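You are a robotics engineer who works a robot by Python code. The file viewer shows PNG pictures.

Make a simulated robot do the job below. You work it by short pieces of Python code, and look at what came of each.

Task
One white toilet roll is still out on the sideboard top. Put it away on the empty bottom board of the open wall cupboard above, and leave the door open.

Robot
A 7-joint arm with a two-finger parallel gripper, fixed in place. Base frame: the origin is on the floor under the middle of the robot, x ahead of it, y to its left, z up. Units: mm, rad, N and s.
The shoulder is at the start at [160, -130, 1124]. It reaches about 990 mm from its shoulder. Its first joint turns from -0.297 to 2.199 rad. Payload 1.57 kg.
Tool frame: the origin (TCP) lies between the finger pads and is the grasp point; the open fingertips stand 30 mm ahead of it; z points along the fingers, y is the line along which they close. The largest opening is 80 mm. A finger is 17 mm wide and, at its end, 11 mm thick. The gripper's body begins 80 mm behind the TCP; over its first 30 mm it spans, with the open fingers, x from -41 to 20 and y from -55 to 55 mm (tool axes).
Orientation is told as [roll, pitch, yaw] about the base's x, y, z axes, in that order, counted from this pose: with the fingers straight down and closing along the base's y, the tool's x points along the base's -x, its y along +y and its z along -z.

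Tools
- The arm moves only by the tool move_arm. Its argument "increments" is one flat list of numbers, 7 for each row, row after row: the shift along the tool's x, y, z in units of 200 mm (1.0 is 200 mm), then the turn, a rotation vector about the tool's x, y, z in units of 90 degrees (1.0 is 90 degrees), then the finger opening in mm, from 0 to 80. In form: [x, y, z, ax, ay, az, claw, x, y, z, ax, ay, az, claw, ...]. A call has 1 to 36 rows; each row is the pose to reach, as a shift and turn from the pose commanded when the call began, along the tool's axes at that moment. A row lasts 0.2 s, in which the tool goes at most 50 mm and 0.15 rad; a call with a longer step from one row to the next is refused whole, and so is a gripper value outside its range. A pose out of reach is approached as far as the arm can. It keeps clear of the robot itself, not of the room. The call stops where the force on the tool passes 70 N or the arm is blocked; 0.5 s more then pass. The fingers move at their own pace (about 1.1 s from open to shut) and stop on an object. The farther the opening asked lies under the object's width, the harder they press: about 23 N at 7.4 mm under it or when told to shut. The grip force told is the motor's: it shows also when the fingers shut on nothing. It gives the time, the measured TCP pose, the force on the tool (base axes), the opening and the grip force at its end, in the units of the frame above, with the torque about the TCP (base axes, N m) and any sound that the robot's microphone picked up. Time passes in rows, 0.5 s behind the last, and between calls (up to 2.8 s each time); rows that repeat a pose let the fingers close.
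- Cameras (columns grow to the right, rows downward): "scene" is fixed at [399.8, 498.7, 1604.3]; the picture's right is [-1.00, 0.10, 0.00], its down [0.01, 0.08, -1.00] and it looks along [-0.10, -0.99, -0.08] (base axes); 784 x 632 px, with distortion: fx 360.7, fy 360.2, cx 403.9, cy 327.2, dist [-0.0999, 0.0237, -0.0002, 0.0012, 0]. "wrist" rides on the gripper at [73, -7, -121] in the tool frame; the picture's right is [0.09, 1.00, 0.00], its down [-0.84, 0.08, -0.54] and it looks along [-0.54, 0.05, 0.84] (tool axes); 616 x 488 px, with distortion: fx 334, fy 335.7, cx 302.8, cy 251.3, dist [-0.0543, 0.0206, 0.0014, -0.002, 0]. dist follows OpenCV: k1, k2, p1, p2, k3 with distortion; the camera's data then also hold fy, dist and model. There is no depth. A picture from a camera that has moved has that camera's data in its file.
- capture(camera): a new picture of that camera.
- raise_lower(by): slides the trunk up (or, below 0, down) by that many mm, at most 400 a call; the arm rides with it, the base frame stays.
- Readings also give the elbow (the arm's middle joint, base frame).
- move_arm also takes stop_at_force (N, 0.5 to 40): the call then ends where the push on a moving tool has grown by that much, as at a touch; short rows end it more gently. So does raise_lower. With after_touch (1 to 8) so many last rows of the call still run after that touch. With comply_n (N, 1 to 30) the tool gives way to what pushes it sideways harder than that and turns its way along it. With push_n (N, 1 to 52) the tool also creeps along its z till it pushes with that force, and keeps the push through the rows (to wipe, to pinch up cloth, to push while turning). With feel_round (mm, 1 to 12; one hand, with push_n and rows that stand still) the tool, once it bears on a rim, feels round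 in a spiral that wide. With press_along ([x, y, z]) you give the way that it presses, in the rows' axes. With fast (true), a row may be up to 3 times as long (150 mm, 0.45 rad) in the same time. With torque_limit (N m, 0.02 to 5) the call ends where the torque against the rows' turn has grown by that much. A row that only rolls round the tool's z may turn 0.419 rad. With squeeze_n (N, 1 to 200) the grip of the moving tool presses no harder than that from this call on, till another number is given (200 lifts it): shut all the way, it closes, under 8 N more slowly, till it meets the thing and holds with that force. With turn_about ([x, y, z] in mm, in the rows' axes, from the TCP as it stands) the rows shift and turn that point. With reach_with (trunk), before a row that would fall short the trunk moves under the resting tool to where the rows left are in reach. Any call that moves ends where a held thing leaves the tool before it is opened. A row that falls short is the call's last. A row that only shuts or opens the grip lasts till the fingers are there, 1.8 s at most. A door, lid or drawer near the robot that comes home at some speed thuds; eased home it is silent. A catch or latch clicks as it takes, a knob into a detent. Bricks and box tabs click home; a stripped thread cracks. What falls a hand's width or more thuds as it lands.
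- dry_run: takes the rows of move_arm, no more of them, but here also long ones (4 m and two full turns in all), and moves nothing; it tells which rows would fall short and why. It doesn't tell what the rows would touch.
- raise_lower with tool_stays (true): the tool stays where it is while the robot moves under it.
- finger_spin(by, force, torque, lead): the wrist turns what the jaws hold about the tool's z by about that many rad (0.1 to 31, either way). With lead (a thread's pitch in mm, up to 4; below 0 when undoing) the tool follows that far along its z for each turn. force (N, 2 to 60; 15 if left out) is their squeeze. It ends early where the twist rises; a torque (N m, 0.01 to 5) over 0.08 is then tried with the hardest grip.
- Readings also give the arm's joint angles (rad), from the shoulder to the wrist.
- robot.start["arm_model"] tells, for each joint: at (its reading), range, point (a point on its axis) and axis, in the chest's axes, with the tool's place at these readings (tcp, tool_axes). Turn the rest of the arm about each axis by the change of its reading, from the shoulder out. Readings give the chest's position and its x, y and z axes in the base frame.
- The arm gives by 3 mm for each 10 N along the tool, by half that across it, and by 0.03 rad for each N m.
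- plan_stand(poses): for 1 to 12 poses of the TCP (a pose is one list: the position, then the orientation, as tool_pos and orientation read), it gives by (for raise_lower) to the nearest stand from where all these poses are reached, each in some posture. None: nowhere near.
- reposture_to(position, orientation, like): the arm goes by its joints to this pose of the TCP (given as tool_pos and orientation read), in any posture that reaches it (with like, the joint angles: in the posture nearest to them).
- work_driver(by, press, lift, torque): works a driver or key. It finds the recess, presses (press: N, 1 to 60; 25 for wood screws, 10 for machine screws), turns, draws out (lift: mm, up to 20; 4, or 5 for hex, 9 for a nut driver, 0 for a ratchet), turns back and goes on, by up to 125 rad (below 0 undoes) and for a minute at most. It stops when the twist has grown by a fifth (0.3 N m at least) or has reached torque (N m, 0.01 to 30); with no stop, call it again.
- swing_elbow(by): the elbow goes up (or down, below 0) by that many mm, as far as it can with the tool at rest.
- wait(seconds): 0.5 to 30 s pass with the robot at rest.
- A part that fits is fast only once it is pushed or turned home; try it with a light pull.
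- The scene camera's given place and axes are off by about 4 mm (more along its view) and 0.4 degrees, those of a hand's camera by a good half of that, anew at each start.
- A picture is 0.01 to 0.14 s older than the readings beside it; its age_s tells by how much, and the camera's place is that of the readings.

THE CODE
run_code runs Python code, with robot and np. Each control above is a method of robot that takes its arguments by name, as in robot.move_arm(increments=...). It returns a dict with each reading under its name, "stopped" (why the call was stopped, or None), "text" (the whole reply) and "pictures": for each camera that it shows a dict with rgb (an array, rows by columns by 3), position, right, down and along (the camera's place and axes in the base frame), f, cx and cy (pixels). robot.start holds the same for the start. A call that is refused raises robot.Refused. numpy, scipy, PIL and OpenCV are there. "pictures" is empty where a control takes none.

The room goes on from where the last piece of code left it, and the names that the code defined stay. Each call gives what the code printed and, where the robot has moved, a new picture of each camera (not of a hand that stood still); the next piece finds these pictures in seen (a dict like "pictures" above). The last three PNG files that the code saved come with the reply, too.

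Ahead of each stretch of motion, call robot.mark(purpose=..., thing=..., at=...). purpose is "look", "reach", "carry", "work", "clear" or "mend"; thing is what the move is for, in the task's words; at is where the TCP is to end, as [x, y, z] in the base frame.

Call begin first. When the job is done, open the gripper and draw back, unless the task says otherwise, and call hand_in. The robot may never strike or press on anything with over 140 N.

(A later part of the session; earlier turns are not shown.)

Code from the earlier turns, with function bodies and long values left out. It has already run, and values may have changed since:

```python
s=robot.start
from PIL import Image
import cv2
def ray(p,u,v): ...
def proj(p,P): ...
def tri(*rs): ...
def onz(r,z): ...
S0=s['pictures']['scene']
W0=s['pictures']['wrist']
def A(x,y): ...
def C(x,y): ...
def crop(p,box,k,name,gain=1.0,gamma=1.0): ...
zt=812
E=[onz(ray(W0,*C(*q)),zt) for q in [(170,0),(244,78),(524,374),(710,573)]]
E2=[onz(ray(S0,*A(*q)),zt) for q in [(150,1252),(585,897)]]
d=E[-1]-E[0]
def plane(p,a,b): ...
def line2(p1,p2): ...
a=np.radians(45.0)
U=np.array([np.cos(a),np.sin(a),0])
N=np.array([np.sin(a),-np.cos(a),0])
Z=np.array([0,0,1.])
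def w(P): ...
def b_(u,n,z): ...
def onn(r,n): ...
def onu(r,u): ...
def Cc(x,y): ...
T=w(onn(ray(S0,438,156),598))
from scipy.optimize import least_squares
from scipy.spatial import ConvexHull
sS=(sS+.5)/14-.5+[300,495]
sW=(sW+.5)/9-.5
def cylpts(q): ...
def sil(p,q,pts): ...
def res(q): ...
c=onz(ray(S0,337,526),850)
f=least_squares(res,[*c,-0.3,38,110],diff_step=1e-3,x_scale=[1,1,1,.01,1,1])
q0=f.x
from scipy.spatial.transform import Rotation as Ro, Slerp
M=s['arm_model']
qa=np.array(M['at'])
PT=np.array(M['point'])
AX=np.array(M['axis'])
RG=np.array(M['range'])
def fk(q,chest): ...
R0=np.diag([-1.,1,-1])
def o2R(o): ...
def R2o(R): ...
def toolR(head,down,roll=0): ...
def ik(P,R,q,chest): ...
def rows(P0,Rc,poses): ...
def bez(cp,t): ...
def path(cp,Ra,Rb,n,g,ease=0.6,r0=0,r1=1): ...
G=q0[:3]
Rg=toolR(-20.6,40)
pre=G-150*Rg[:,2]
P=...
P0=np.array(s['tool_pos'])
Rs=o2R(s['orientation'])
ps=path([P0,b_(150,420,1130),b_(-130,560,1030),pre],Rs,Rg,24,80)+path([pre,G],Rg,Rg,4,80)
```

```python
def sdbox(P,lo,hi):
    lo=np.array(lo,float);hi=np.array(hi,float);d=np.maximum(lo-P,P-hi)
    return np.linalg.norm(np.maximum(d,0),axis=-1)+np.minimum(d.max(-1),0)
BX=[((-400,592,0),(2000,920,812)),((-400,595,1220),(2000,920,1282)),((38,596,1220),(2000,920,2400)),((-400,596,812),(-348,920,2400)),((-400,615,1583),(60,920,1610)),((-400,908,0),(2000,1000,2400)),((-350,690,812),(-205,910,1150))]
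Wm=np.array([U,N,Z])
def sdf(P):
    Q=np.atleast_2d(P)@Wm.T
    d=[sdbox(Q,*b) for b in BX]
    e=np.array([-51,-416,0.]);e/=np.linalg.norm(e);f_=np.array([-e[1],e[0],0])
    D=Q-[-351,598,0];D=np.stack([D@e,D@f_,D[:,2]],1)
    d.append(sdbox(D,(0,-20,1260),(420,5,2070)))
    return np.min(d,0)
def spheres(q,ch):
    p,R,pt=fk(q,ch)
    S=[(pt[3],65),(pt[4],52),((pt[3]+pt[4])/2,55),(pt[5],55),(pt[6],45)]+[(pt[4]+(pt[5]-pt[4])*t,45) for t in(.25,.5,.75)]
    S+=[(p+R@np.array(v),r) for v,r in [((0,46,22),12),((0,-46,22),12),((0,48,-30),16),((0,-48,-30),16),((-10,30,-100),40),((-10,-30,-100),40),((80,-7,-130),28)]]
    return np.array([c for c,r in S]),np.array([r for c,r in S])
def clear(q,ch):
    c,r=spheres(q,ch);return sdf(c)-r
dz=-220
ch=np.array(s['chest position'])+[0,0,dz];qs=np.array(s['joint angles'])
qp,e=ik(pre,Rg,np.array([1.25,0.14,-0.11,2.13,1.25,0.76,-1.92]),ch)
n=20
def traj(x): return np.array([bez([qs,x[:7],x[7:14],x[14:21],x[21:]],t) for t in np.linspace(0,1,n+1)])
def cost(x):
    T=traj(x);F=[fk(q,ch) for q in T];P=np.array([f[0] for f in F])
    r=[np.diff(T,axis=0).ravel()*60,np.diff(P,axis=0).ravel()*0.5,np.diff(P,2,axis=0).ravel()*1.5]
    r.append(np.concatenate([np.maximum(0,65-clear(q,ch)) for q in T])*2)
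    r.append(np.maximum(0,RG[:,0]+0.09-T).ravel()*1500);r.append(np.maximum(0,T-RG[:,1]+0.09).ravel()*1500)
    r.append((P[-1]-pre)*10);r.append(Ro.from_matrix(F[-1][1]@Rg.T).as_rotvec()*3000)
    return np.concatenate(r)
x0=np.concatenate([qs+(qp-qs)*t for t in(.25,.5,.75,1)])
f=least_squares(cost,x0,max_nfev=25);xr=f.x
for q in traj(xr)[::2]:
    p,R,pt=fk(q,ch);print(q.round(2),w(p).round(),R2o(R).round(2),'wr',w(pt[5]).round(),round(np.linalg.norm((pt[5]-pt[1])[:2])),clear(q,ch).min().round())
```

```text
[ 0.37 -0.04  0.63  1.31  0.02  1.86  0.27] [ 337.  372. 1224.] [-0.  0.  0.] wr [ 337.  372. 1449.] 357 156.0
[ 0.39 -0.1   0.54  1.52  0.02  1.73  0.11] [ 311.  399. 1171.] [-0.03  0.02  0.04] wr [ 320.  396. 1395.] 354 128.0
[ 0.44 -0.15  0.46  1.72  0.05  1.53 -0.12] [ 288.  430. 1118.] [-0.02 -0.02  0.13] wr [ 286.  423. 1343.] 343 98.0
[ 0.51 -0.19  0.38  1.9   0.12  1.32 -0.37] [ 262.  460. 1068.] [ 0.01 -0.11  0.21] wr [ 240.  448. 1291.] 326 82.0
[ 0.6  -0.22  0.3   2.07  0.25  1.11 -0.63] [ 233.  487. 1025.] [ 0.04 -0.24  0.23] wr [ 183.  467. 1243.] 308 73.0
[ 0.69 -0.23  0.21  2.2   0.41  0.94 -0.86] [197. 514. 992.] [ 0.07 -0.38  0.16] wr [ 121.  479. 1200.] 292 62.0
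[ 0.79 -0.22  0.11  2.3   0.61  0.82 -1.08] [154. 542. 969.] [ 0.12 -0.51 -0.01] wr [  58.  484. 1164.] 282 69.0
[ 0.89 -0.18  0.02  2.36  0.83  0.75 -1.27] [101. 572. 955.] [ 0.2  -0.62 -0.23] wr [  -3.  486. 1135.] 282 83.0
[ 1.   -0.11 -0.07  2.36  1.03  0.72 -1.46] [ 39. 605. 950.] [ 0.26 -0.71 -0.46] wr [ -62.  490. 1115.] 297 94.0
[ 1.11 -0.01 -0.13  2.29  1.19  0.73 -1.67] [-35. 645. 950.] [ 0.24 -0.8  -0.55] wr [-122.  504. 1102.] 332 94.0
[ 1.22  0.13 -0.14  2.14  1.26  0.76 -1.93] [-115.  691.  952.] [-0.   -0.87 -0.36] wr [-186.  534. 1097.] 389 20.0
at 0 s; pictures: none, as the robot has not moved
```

```python
def plan(qs,Pend,Rend,qguess,ch,n=20,mar=65,extra=None,jm=0.09):
    qp,e=ik(Pend,Rend,qguess,ch)
    def traj(x,n=n): return np.array([bez([qs,x[:7],x[7:14],x[14:21],x[21:]],t) for t in np.linspace(0,1,n+1)])
    def cost(x):
        T=traj(x);F=[fk(q,ch) for q in T];P=np.array([f[0] for f in F]);RR=Ro.from_matrix([f[1] for f in F])
        r=[np.diff(T,axis=0).ravel()*60,np.diff(P,axis=0).ravel()*0.5,np.diff(P,2,axis=0).ravel()*1.5,(RR[1:]*RR[:-1].inv()).as_rotvec().ravel()*350]
        r.append(np.concatenate([np.maximum(0,mar-clear(q,ch)) for q in T])*2)
        r.append(np.maximum(0,RG[:,0]+jm-T).ravel()*1500);r.append(np.maximum(0,T-RG[:,1]+jm).ravel()*1500)
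        r.append((P[-1]-Pend)*10);r.append(Ro.from_matrix(F[-1][1]@Rend.T).as_rotvec()*3000)
        return np.concatenate(r)
    f=least_squares(cost,np.concatenate([qs+(qp-qs)*t for t in(.25,.5,.75,1)]),max_nfev=25)
    return traj(f.x,200)
T1=plan(qs,np.array([405,-520,965.]),toolR(-26,42),qp,ch)
def show(T,ch):
    for q in T:
        p,R,pt=fk(q,ch);print(q.round(2),w(p).round(),R2o(R).round(2),'wr',w(pt[5]).round(),round(np.linalg.norm((pt[5]-pt[1])[:2])),clear(q,ch).min().round())
show(T1[::20],ch)
def resample(T,ch,n,g,ease=0.6):
    F=[fk(q,ch) for q in T];P=np.array([f[0] for f in F]);L=np.r_[0,np.cumsum(np.linalg.norm(np.diff(P,axis=0),axis=1))]
    out=[]
    for i in range(1,n+1):
        x=i/n;e=x-ease*np.sin(2*np.pi*x)/(2*np.pi)
        q=np.array([np.interp(e*L[-1],L,T[:,j]) for j in range(7)]);p,R,_=fk(q,ch);out.append((p,R,g))
    return out
ps1=resample(T1,ch,22,80)
print(robot.dry_run(increments=rows(P0+[0,0,dz],Rs,ps1))['text'])
ps2=path([ps1[-1][0],G],ps1[-1][1],Rg,2,80)
ps3=path([G,b_(-110,740,950),b_(-200,430,930),b_(-200,380,1250),b_(-180,430,1470),b_(-150,680,1390),b_(-140,740,1335)],Rg,toolR(-30,40),22,80)
q=T1[-1];TT=[]
for P,R,g in ps2+ps3:
    q,e=ik(P,R,q,ch);TT.append(q)
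show(TT,ch)
print(robot.dry_run(increments=rows(P0+[0,0,dz],Rs,ps1[1::2]+ps2+ps3))['text'])
```

```text
[ 0.37 -0.04  0.63  1.31  0.02  1.86  0.27] [ 337.  372. 1224.] [-0.  0.  0.] wr [ 337.  372. 1449.] 357 156.0
[ 0.41 -0.12  0.51  1.54  0.04  1.64  0.14] [ 314.  415. 1173.] [-0.01 -0.07 -0.03] wr [ 305.  401. 1398.] 345 118.0
[ 0.47 -0.17  0.43  1.74  0.04  1.4   0.03] [ 287.  459. 1119.] [-0.02 -0.16 -0.08] wr [ 269.  430. 1342.] 334 82.0
[ 0.54 -0.21  0.37  1.93  0.07  1.17 -0.07] [ 256.  498. 1069.] [-0.03 -0.24 -0.12] wr [ 228.  452. 1287.] 321 65.0
[ 0.62 -0.22  0.32  2.08  0.12  0.95 -0.2 ] [ 222.  529. 1027.] [-0.02 -0.33 -0.15] wr [ 183.  468. 1240.] 308 72.0
[ 0.7  -0.23  0.26  2.19  0.2   0.77 -0.37] [182. 555. 996.] [-0.02 -0.41 -0.19] wr [ 134.  478. 1202.] 295 63.0
[ 0.78 -0.22  0.18  2.27  0.34  0.64 -0.59] [137. 577. 978.] [-0.01 -0.5  -0.23] wr [  83.  484. 1175.] 286 65.0
[ 0.86 -0.2   0.09  2.31  0.51  0.56 -0.85] [ 86. 598. 969.] [-0.02 -0.58 -0.28] wr [  30.  488. 1157.] 283 69.0
[ 0.93 -0.17 -0.02  2.33  0.72  0.53 -1.15] [ 31. 616. 966.] [-0.02 -0.66 -0.34] wr [ -25.  490. 1144.] 289 74.0
[ 1.   -0.12 -0.12  2.31  0.95  0.55 -1.46] [-26. 634. 967.] [-0.01 -0.74 -0.39] wr [ -81.  492. 1132.] 305 80.0
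[ 1.06 -0.03 -0.21  2.27  1.2   0.62 -1.76] [-81. 654. 965.] [-0.   -0.84 -0.45] wr [-136.  496. 1116.] 331 66.0
every row is in reach
[ 1.06  0.21 -0.16  2.17  1.46  0.61 -2.02] [-77. 726. 910.] [ 0.   -0.85 -0.41] wr [-139.  568. 1058.] 397 37.0
[ 1.05  0.45 -0.12  2.01  1.61  0.62 -2.16] [-72. 797. 856.] [ 0.   -0.87 -0.36] wr [-143.  640. 1000.] 465 18.0
[ 1.06  0.41 -0.13  2.02  1.57  0.63 -2.13] [-77. 787. 868.] [-0.   -0.87 -0.36] wr [-148.  630. 1013.] 458 27.0
[ 1.07  0.37 -0.14  2.05  1.54  0.65 -2.11] [-84. 774. 879.] [-0.   -0.87 -0.37] wr [-154.  617. 1024.] 448 25.0
[ 1.08  0.33 -0.16  2.08  1.5   0.66 -2.09] [-91. 756. 891.] [-0.   -0.87 -0.37] wr [-161.  599. 1035.] 434 18.0
[ 1.1   0.27 -0.18  2.12  1.46  0.69 -2.07] [-100.  734.  903.] [-0.   -0.87 -0.38] wr [-169.  576. 1048.] 417 10.0
[ 1.13  0.2  -0.21  2.17  1.4   0.72 -2.05] [-110.  705.  918.] [-0.   -0.87 -0.38] wr [-178.  547. 1063.] 396 14.0
[ 1.16  0.12 -0.24  2.21  1.32  0.76 -2.01] [-122.  671.  937.] [-0.   -0.87 -0.39] wr [-189.  512. 1082.] 372 21.0
[ 1.2   0.03 -0.28  2.25  1.21  0.82 -1.94] [-134.  632.  962.] [-0.   -0.87 -0.4 ] wr [-200.  473. 1106.] 347 30.0
[ 1.25 -0.08 -0.32  2.25  1.08  0.89 -1.85] [-147.  591.  994.] [-0.   -0.87 -0.41] wr [-211.  431. 1138.] 324 58.0
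[ 1.3  -0.19 -0.35  2.22  0.94  1.   -1.74] [-159.  551. 1035.] [-0.   -0.87 -0.42] wr [-221.  390. 1180.] 305 96.0
[ 1.35 -0.27 -0.37  2.13  0.83  1.13 -1.62] [-169.  515. 1086.] [-0.   -0.87 -0.43] wr [-229.  353. 1230.] 291 94.0
[ 1.4  -0.31 -0.37  2.    0.77  1.28 -1.5 ] [-176.  489. 1145.] [-0.   -0.87 -0.44] wr [-234.  327. 1289.] 283 89.0
[ 1.44 -0.31 -0.35  1.82  0.75  1.41 -1.38] [-179.  477. 1208.] [-0.   -0.87 -0.45] wr [-236.  314. 1352.] 280 79.0
[ 1.44 -0.27 -0.34  1.62  0.74  1.52 -1.25] [-179.  483. 1270.] [-0.   -0.87 -0.46] wr [-233.  320. 1415.] 280 69.0
[ 1.42 -0.2  -0.31  1.4   0.76  1.58 -1.11] [-175.  508. 1323.] [-0.   -0.87 -0.48] wr [-228.  344. 1468.] 285 51.0
[ 1.39 -0.11 -0.27  1.21  0.76  1.6  -0.98] [-169.  548. 1358.] [-0.   -0.87 -0.49] wr [-219.  383. 1503.] 300 53.0
[ 1.36 -0.02 -0.23  1.08  0.74  1.58 -0.88] [-162.  592. 1374.] [-0.   -0.87 -0.49] wr [-211.  427. 1519.] 321 66.0
[ 1.32  0.05 -0.2   0.99  0.72  1.55 -0.81] [-156.  632. 1376.] [-0.   -0.87 -0.5 ] wr [-204.  466. 1521.] 345 68.0
[ 1.28  0.1  -0.18  0.94  0.69  1.5  -0.77] [-151.  665. 1371.] [-0.   -0.87 -0.51] wr [-198.  499. 1516.] 367 63.0
[ 1.25  0.14 -0.16  0.92  0.67  1.46 -0.75] [-147.  691. 1363.] [ 0.   -0.87 -0.51] wr [-194.  525. 1508.] 386 55.0
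[ 1.23  0.16 -0.15  0.92  0.65  1.43 -0.73] [-144.  711. 1354.] [ 0.   -0.87 -0.52] wr [-190.  545. 1499.] 400 46.0
[ 1.21  0.18 -0.15  0.92  0.64  1.39 -0.73] [-142.  727. 1345.] [ 0.   -0.87 -0.52] wr [-187.  561. 1490.] 412 37.0
[ 1.19  0.19 -0.14  0.94  0.63  1.36 -0.72] [-140.  740. 1335.] [ 0.   -0.87 -0.52] wr [-185.  574. 1480.] 422 27.0
every row is in reach
at 0 s; pictures: scene, wrist
```

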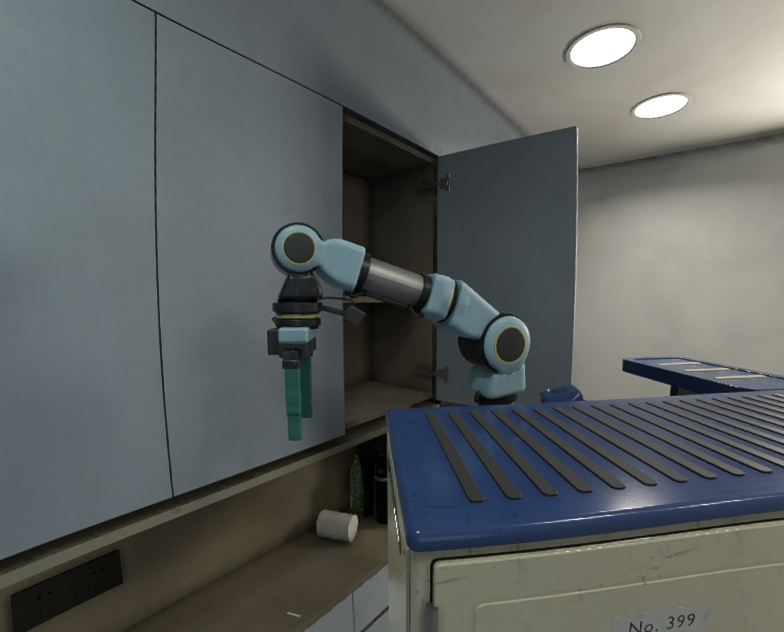

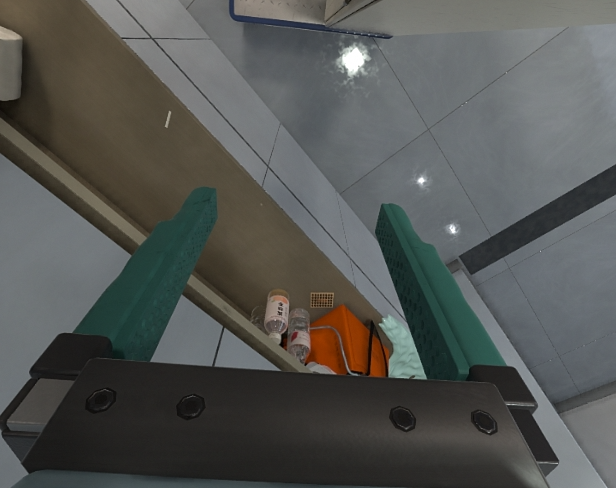

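```python
def steps(P0,R0_,ps):
    P=np.array([P0]+[p[0] for p in ps]);RR=Ro.from_matrix([R0_]+[p[1] for p in ps])
    return np.linalg.norm(np.diff(P,axis=0),axis=1).max(),(RR[1:]*RR[:-1].inv()).magnitude().max()
print(steps(P0+[0,0,dz],Rs,ps1))
assert steps(P0+[0,0,dz],Rs,ps1)[0]<49
robot.mark(purpose='reach',thing='white toilet roll',at=[405,-520,965])
r=robot.raise_lower(by=-220);print(r['text'])
Pc=np.array(r['tool_pos']);Rc=o2R(r['orientation'])
d=robot.dry_run(increments=rows(Pc,Rc,ps1))['text'];print(d)
if 'every row' in d and not r['stopped']:
    r=robot.move_arm(increments=rows(Pc,Rc,ps1));print(r['text'])
```

```text
(np.float64(44.91066055236791), np.float64(0.0780671090815568))
clock: 3.1
tool_pos: [500.2, -25.0, 1224.1]
orientation: [-0.001, 0.002, 0.0]
contact_force: [-0.3, 0.6, -0.5]
wrist_torque: [-0.02, -0.01, 0.0]
width: 80.0
grasp_force: 0.0
joint angles: [0.346, -0.04, 0.609, 1.309, 0.024, 1.866, 0.271]
elbow: [187.0, -114.5, 1305.0]
trunk travel left (down, up): [-479.0, 311.0]
chest position: [160.2, 0.9, 904.5]
chest axes: [[1.0, 0.0, -0.0003], [0.0, 1.0, -0.0003], [0.0003, 0.0003, 1.0]]
every row is in reach
clock: 8.1
tool_pos: [405.0, -520.9, 965.1]
orientation: [0.001, -0.835, -0.455]
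contact_force: [0.0, 0.2, -0.1]
wrist_torque: [0.01, 0.03, -0.02]
width: 80.0
grasp_force: 0.1
joint angles: [0.504, -0.04, -0.757, 2.271, 1.175, 0.597, -1.731]
elbow: [159.8, -162.1, 1306.4]
joints allow a turn about the tool's z of: [4.712, -1.222]
trunk travel left (down, up): [-479.0, 311.0]
chest position: [160.1, 0.6, 904.6]
chest axes: [[1.0, 0.0, -0.0002], [0.0, 1.0, 0.0001], [0.0002, -0.0001, 1.0]]
at 8 s; pictures: scene, wrist
```

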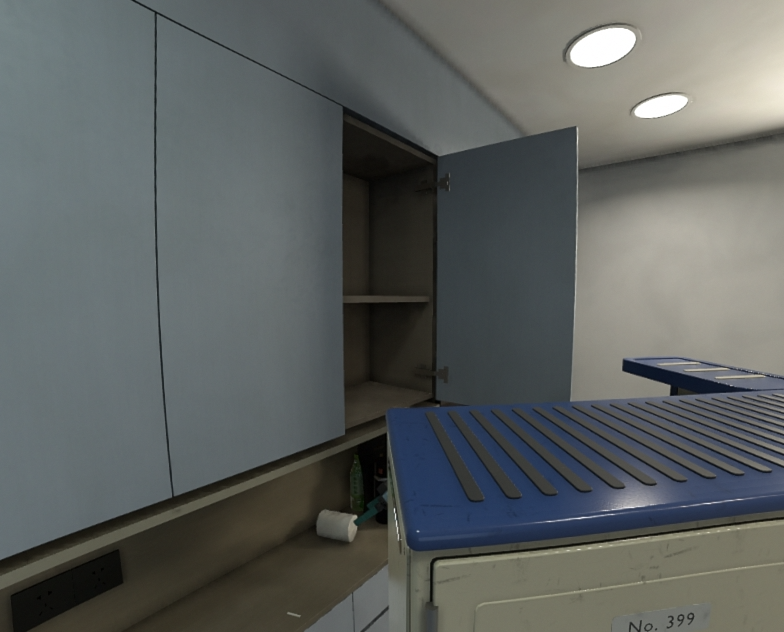

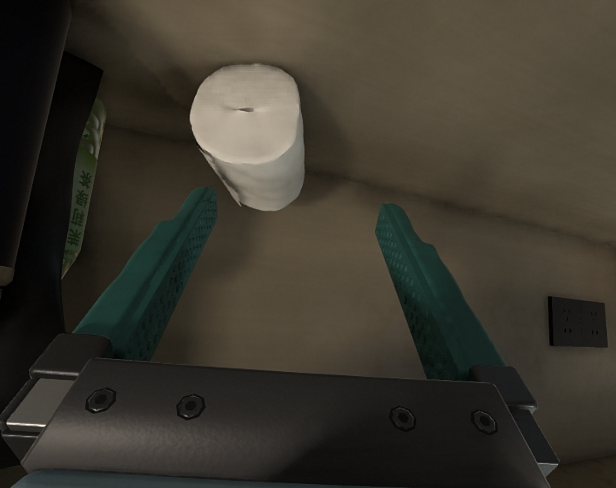

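```python
W1=seen['wrist'];S1=seen['scene'];r1=r
print({k:v for k,v in W1.items() if k!='rgb'})
crop(W1,(170,50,330,230),7,'a.png',1.4,0.9)
crop(W1,(0,0,616,488),2,'b.png',2.0,0.55).rotate(180).save('b.png')
crop(S1,(300,470,400,555),12,'c.png',1.5,0.8)
```

```text
{'position': array([ 278.3, -464.4,  994.2]), 'right': array([ 0.381,  0.922, -0.069]), 'down': array([0.177, 0.   , 0.984]), 'along': array([ 0.908, -0.387, -0.163]), 'f': 334.0, 'cx': 302.8, 'cy': 251.3, 'fy': 335.7, 'dist': array([-0.054,  0.021,  0.001, -0.002,  0.   ]), 'model': 'radial', 'age_s': 0.053}
at 8 s; pictures: a.png, b.png, c.png
```

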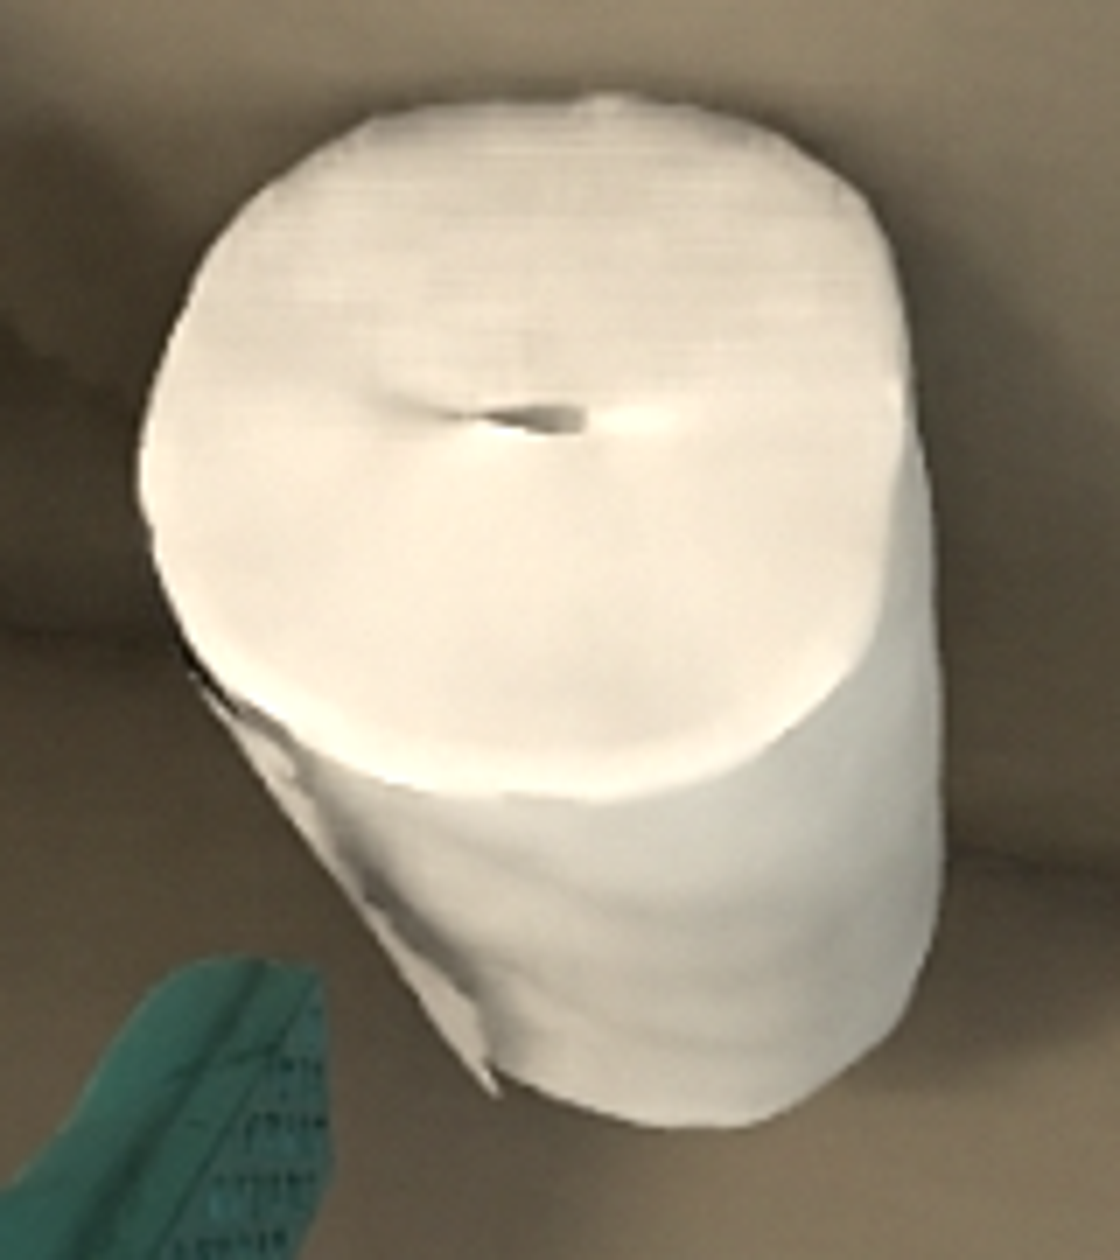

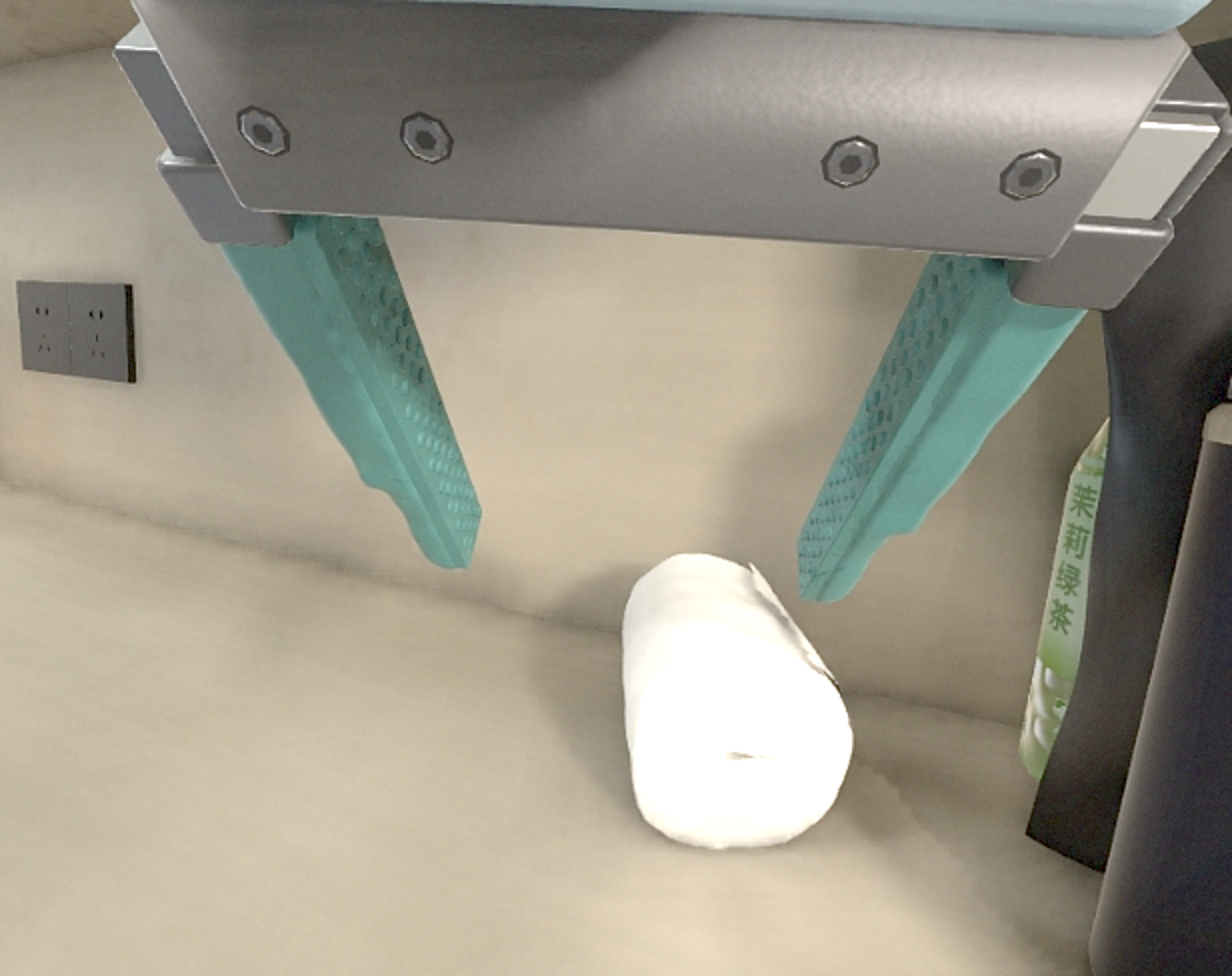

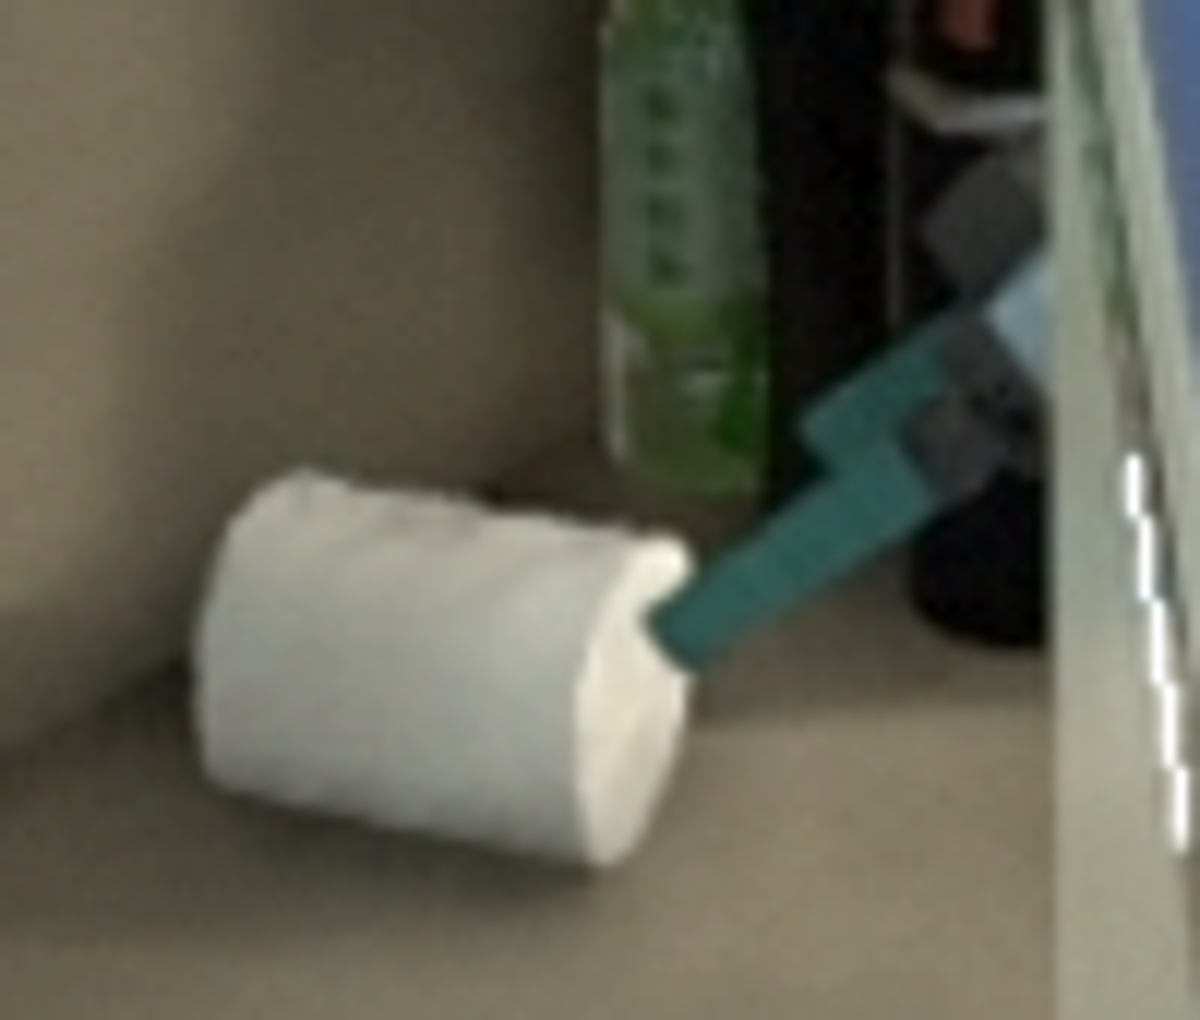

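```python
from scipy.ndimage import map_coordinates, gaussian_filter
def refine(p,pts,cen,rad=2.5):
    g=p['rgb'].astype(float).mean(2);out=[]
    pts=np.array(pts,float)
    for i,a in enumerate(pts):
        d=a-cen;d/=np.linalg.norm(d);t=np.linspace(-rad,rad,41)
        v=map_coordinates(g,[a[1]+t*d[1],a[0]+t*d[0]],order=3,mode='nearest')
        gr=-np.gradient(v);k=gr.argmax();out.append(a+d*t[k])
    return np.array(out)
f7=lambda L:(np.array(L,float)+.5)/7-.5+[170,50]
face=f7([(140,470),(152,385),(185,305),(225,232),(290,175),(370,122),(450,102),(530,100),(620,96),(700,108),(780,137),(850,188),(885,245),(905,330),(902,420),(890,510),(882,590),(860,660),(810,715),(750,758),(680,788),(600,802),(500,795),(400,787),(320,760),(250,707),(200,655),(160,570)])
face=refine(W1,face,f7([(530,430)])[0],1.5)
far=f7([(520,1078),(600,1112),(680,1128),(750,1125),(820,1085),(890,1035),(930,960),(943,870)])
far=refine(W1,far,f7([(680,850)])[0],1.5)
side=f7([(943,780),(941,690),(936,590),(930,500),(915,400)])
side=np.array([refine(W1,[a],a-[10,0],1.5)[0] for a in side])
faceS=(np.array([(740,290),(700,370),(675,460),(670,560),(680,630)])+.5)/14-.5+[300,495]
faceW=(np.array([(5,352),(60,360),(130,360),(180,356)])+.5)/9-.5
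NH=5
def rings(q):
    x,y,z,th,r,L=q[:6]
    ax=np.array([np.cos(th),np.sin(th),0]);sd=np.array([-np.sin(th),np.cos(th),0])
    t=np.linspace(0,2*np.pi,120,endpoint=False)
    rr=r+sum(q[6+2*k]*np.cos((k+2)*t)+q[7+2*k]*np.sin((k+2)*t) for k in range(NH))
    ring=np.outer(rr*np.cos(t),sd)+np.outer(rr*np.sin(t),Z)+[x,y,z]
    return ring-ax*L/2,ring+ax*L/2
def pd(poly,pts):
    h=ConvexHull(poly);return (pts@h.equations[:,:2].T+h.equations[:,2]).max(1)
def res(q):
    a,b=rings(q);ab=np.vstack([a,b]);oS=q[-4:-2];oW=q[-2:]
    return np.concatenate([pd(proj(W1,a),face),pd(proj(W1,b),far)*.6,pd(proj(W1,ab),side),2*pd(proj(S0,ab)+oS,sS),2*pd(proj(S0,a)+oS,faceS),2*pd(proj(W0,ab)+oW,sW),2*pd(proj(W0,a)+oW,faceW),[(a[:,2].min()-zt)/3],oS/2,oW/1.5,q[6:-4]/4])
f=least_squares(res,np.r_[q0,np.zeros(2*NH+4)]);q1=f.x;print(q1,np.degrees(q1[3]),np.abs(f.fun).max())
cov=np.linalg.inv(f.jac.T@f.jac);print(np.sqrt(np.diag(cov))[:6])
a,b=rings(q1);print('z',a[:,2].min(),a[:,2].max())
th=q1[3];ax=np.array([np.cos(th),np.sin(th),0]);sd=np.array([-np.sin(th),np.cos(th),0])
for an in range(0,180,10):
    d=sd*np.cos(np.radians(an))+Z*np.sin(np.radians(an));print(an,round(np.ptp(a@d),1),end='; ')
im=np.array(crop(W1,(170,50,330,230),7,'a.png',1.2,0.9))
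for rg in (a,b):
    cv2.polylines(im,[((proj(W1,rg)-[170,50]+.5)*7).astype(np.int32)],True,(255,0,0),1)
Image.fromarray(im).save('a.png')
Pc=np.array(r1['tool_pos']);Rc=o2R(r1['orientation'])
print(proj(W1,[Pc+Rc@np.array(v) for v in [(8.5,-40,30),(-8.5,-40,30),(8.5,40,30),(-8.5,40,30)]]))
crop(W1,(170,170,430,270),5,'b.png',1.6,0.8)
```

```text
[ 517.154 -616.678  856.662   -0.361   41.748  112.591   -0.221    0.18
   -0.908   -0.111   -1.164   -0.159   -0.228    0.131   -0.018   -0.284
    0.852    0.152    0.239   -2.596] -20.658433046423905 1.7303652299161083
[1.479 1.005 0.996 0.005 0.314 0.66 ]
z 815.9586592983173 897.736118334835
0 80.9; 10 81.4; 20 83.4; 30 85.3; 40 86.5; 50 86.7; 60 85.9; 70 84.2; 80 82.3; 90 81.8; 100 82.7; 110 83.7; 120 84.4; 130 84.8; 140 85.0; 150 84.8; 160 83.9; 170 82.5; [[217.798 183.103]
 [219.149 214.759]
 [381.036 197.595]
 [374.005 227.748]]
at 8 s; pictures: a.png, b.png
```

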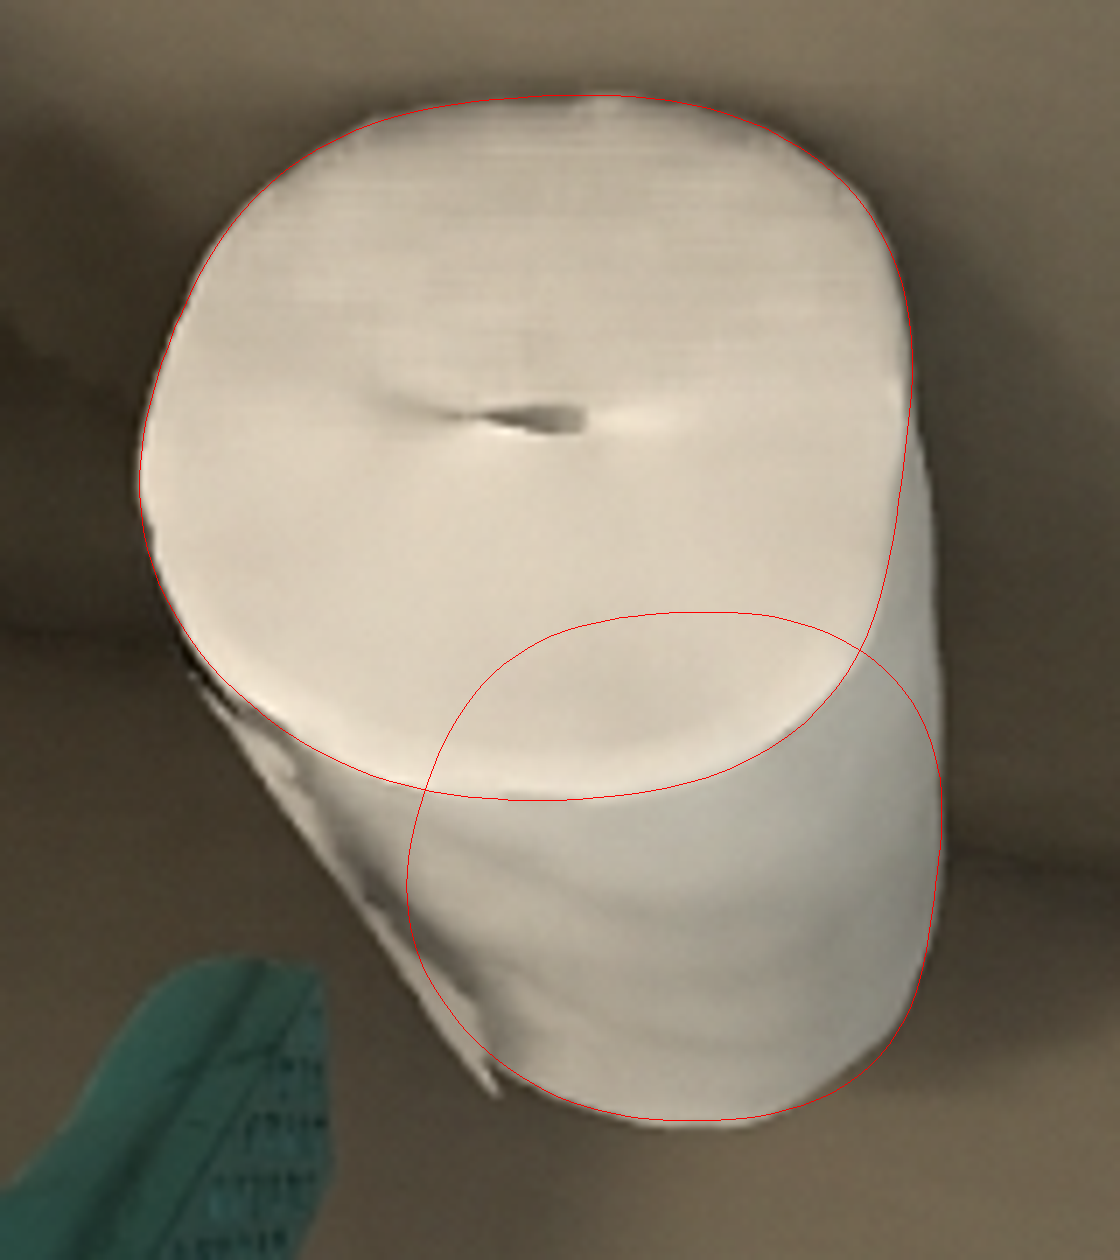

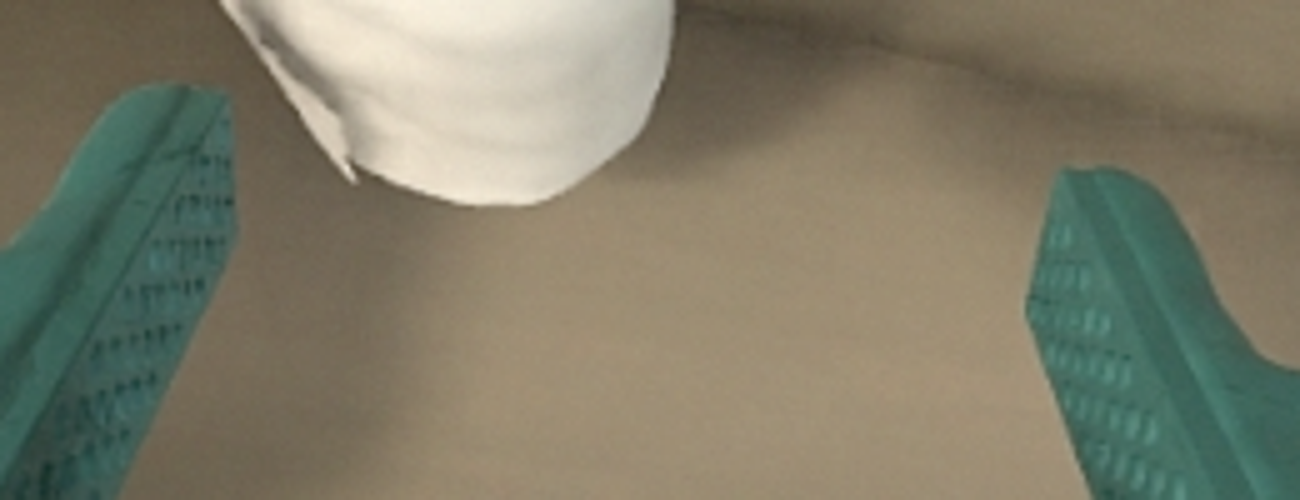

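```python
def profile(q):
    a,b=rings(q);th=q[3];sd=np.array([-np.sin(th),np.cos(th),0]);y=(a-q[:3])@sd;z=a[:,2]
    for h in range(-15,36,5):
        zz=q[2]+h;L=y>0;o=np.argsort(z[L]);l=np.interp(zz,z[L][o],y[L][o]);o=np.argsort(z[~L]);r_=np.interp(zz,z[~L][o],y[~L][o])
        print(h,round(zz),round(l,1),round(r_,1),round(l-r_,1))
profile(q1)
print('shelf front',w(onu(ray(S1,429,302),-350)),w(onu(ray(S1,429,296),-350)))
print('flask',w(onz(ray(W1,69,20),815)),'black',w(onz(ray(W1,102,70),815)))
Rg=toolR(-20.7,45)
low=np.array([7,0,29.])   # lowest corner of the fingertips, tool axes
P2=q1[:3]+Z*42-ax*12-Rg@low-sd*0.8
print(P2,w(P2))
ps=path([Pc,(Pc+P2)/2+np.array([0,-12,8]),P2],Rc,Rg,8,80)
print(steps(Pc,Rc,ps),robot.dry_run(increments=rows(Pc,Rc,ps))['text'])
q=np.array(r1['joint angles']);TT=[]
for P,R,g in ps:
    q,e=ik(P,R,q,ch);TT.append(q)
show(TT,ch)
```

```text
-15 842 38.6 -38.7 77.3
-10 847 39.2 -40.0 79.2
-5 852 39.3 -41.0 80.3
0 857 39.2 -41.5 80.7
5 862 39.0 -41.5 80.4
10 867 38.7 -40.8 79.5
15 872 38.1 -39.4 77.5
20 877 37.1 -36.9 74.0
25 882 35.2 -33.4 68.6
30 887 32.1 -28.6 60.6
35 892 26.5 -21.8 48.3
shelf front [-350.     631.226 1589.707] [-350.     631.344 1609.722]
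flask [-216.33   767.023  815.   ] black [-203.748  815.244  815.   ]
[ 491.091 -607.694  924.118] [-82.451 776.959 924.118]
(np.float64(24.99348310843623), np.float64(0.020289655098566395)) every row is in reach
[ 0.51 -0.01 -0.76  2.25  1.19  0.62 -1.75] [-83. 662. 964.] [ 0.   -0.83 -0.45] wr [-138.  505. 1115.] 340 61.0
[ 0.51  0.04 -0.76  2.22  1.21  0.65 -1.76] [-84. 674. 961.] [ 0.   -0.83 -0.44] wr [-140.  518. 1113.] 353 55.0
[ 0.53  0.1  -0.76  2.17  1.25  0.69 -1.78] [-86. 694. 957.] [-0.   -0.82 -0.43] wr [-144.  540. 1110.] 373 43.0
[ 0.55  0.19 -0.75  2.11  1.28  0.73 -1.79] [-86. 717. 949.] [-0.   -0.81 -0.41] wr [-147.  566. 1105.] 398 30.0
[ 0.57  0.26 -0.73  2.04  1.31  0.77 -1.8 ] [-86. 741. 941.] [-0.   -0.8  -0.39] wr [-148.  592. 1098.] 423 26.0
[ 0.58  0.32 -0.72  2.    1.33  0.79 -1.8 ] [-85. 759. 933.] [-0.   -0.79 -0.38] wr [-149.  612. 1091.] 441 27.0
[ 0.59  0.35 -0.71  1.97  1.34  0.8  -1.8 ] [-83. 770. 928.] [-0.   -0.79 -0.37] wr [-148.  625. 1086.] 453 28.0
[ 0.59  0.37 -0.7   1.95  1.34  0.81 -1.8 ] [-82. 777. 924.] [-0.   -0.79 -0.36] wr [-148.  632. 1083.] 459 26.0
at 8 s; pictures: scene, wrist
```

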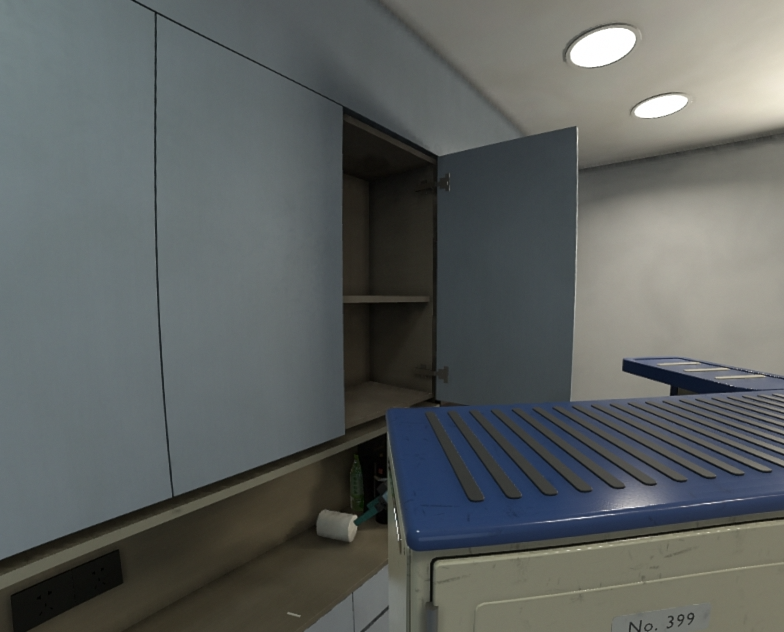

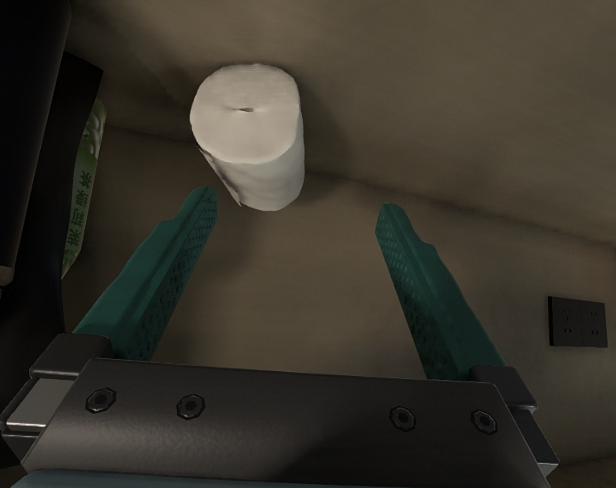

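```python
P2=q1[:3]+Z*38-ax*36-Rg@low-sd*0.8
ps=path([Pc,P2-ax*40+Z*28,P2],Pc*0+0 if False else Rc,Rg,8,80)
robot.mark(purpose='reach',thing='white toilet roll',at=[float(x) for x in P2])
r2=robot.move_arm(increments=rows(Pc,Rc,ps));print(r2['text'],P2)
```

```text
clock: 10.4
tool_pos: [471.1, -598.3, 918.3]
orientation: [0.004, -0.791, -0.364]
contact_force: [0.3, 0.7, -0.1]
wrist_torque: [-0.01, 0.01, 0.01]
width: 80.0
grasp_force: 0.0
joint angles: [0.632, 0.333, -0.677, 2.012, 1.349, 0.799, -1.854]
elbow: [274.4, -244.6, 1276.3]
joints allow a turn about the tool's z of: [4.887, -1.222]
trunk travel left (down, up): [-479.0, 311.0]
chest position: [159.6, -0.8, 904.4]
chest axes: [[1.0, 0.0, -0.0003], [0.0, 1.0, 0.0003], [0.0003, -0.0003, 1.0]] [ 468.634 -599.227  920.118]
at 10 s; pictures: scene, wrist
```

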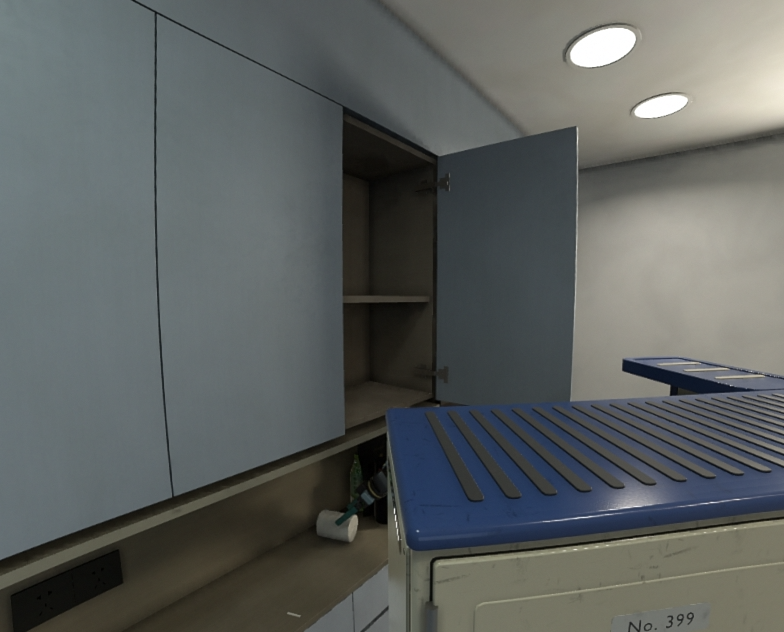

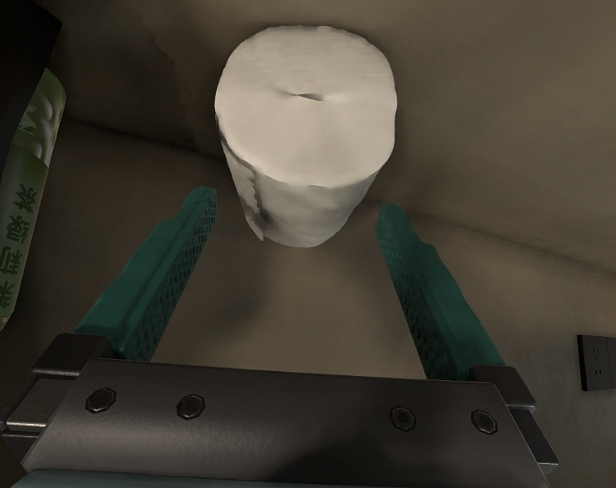

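```python
W2=seen['wrist'];S2=seen['scene']
im=np.array(crop(W2,(190,10,420,260),5,'a.png',1.4,0.85))
crop(W1,(215,90,275,130),14,'b.png',1.2,1.5)
crop(W2,(265,70,345,120),11,'c.png',1.3,1.5)
a,b=rings(q1)
for rg in (a,b):
    for p_ in ((proj(W2,rg)-[190,10]+.5)*5).astype(np.int32)[::3]: cv2.circle(im,tuple(map(int,p_)),1,(255,0,0),-1)
Image.fromarray(im).save('a.png')
for Wk,rk in((W0,s),(W1,r1),(W2,r2)):
    Rk=o2R(rk['orientation']);print(Rk.T@(Wk['position']-rk['tool_pos']),Rk.T@Wk['along'],Rk.T@Wk['right'])
```

```text
[  70.845   -7.222 -122.351] [-0.541  0.05   0.839] [0.094 0.996 0.   ]
[  71.48    -4.806 -122.309] [-0.54   0.051  0.84 ] [ 0.093  0.996 -0.   ]
[  72.962   -5.946 -121.88 ] [-0.54   0.049  0.84 ] [0.09  0.996 0.   ]
at 10 s; pictures: b.png, c.png, a.png
```

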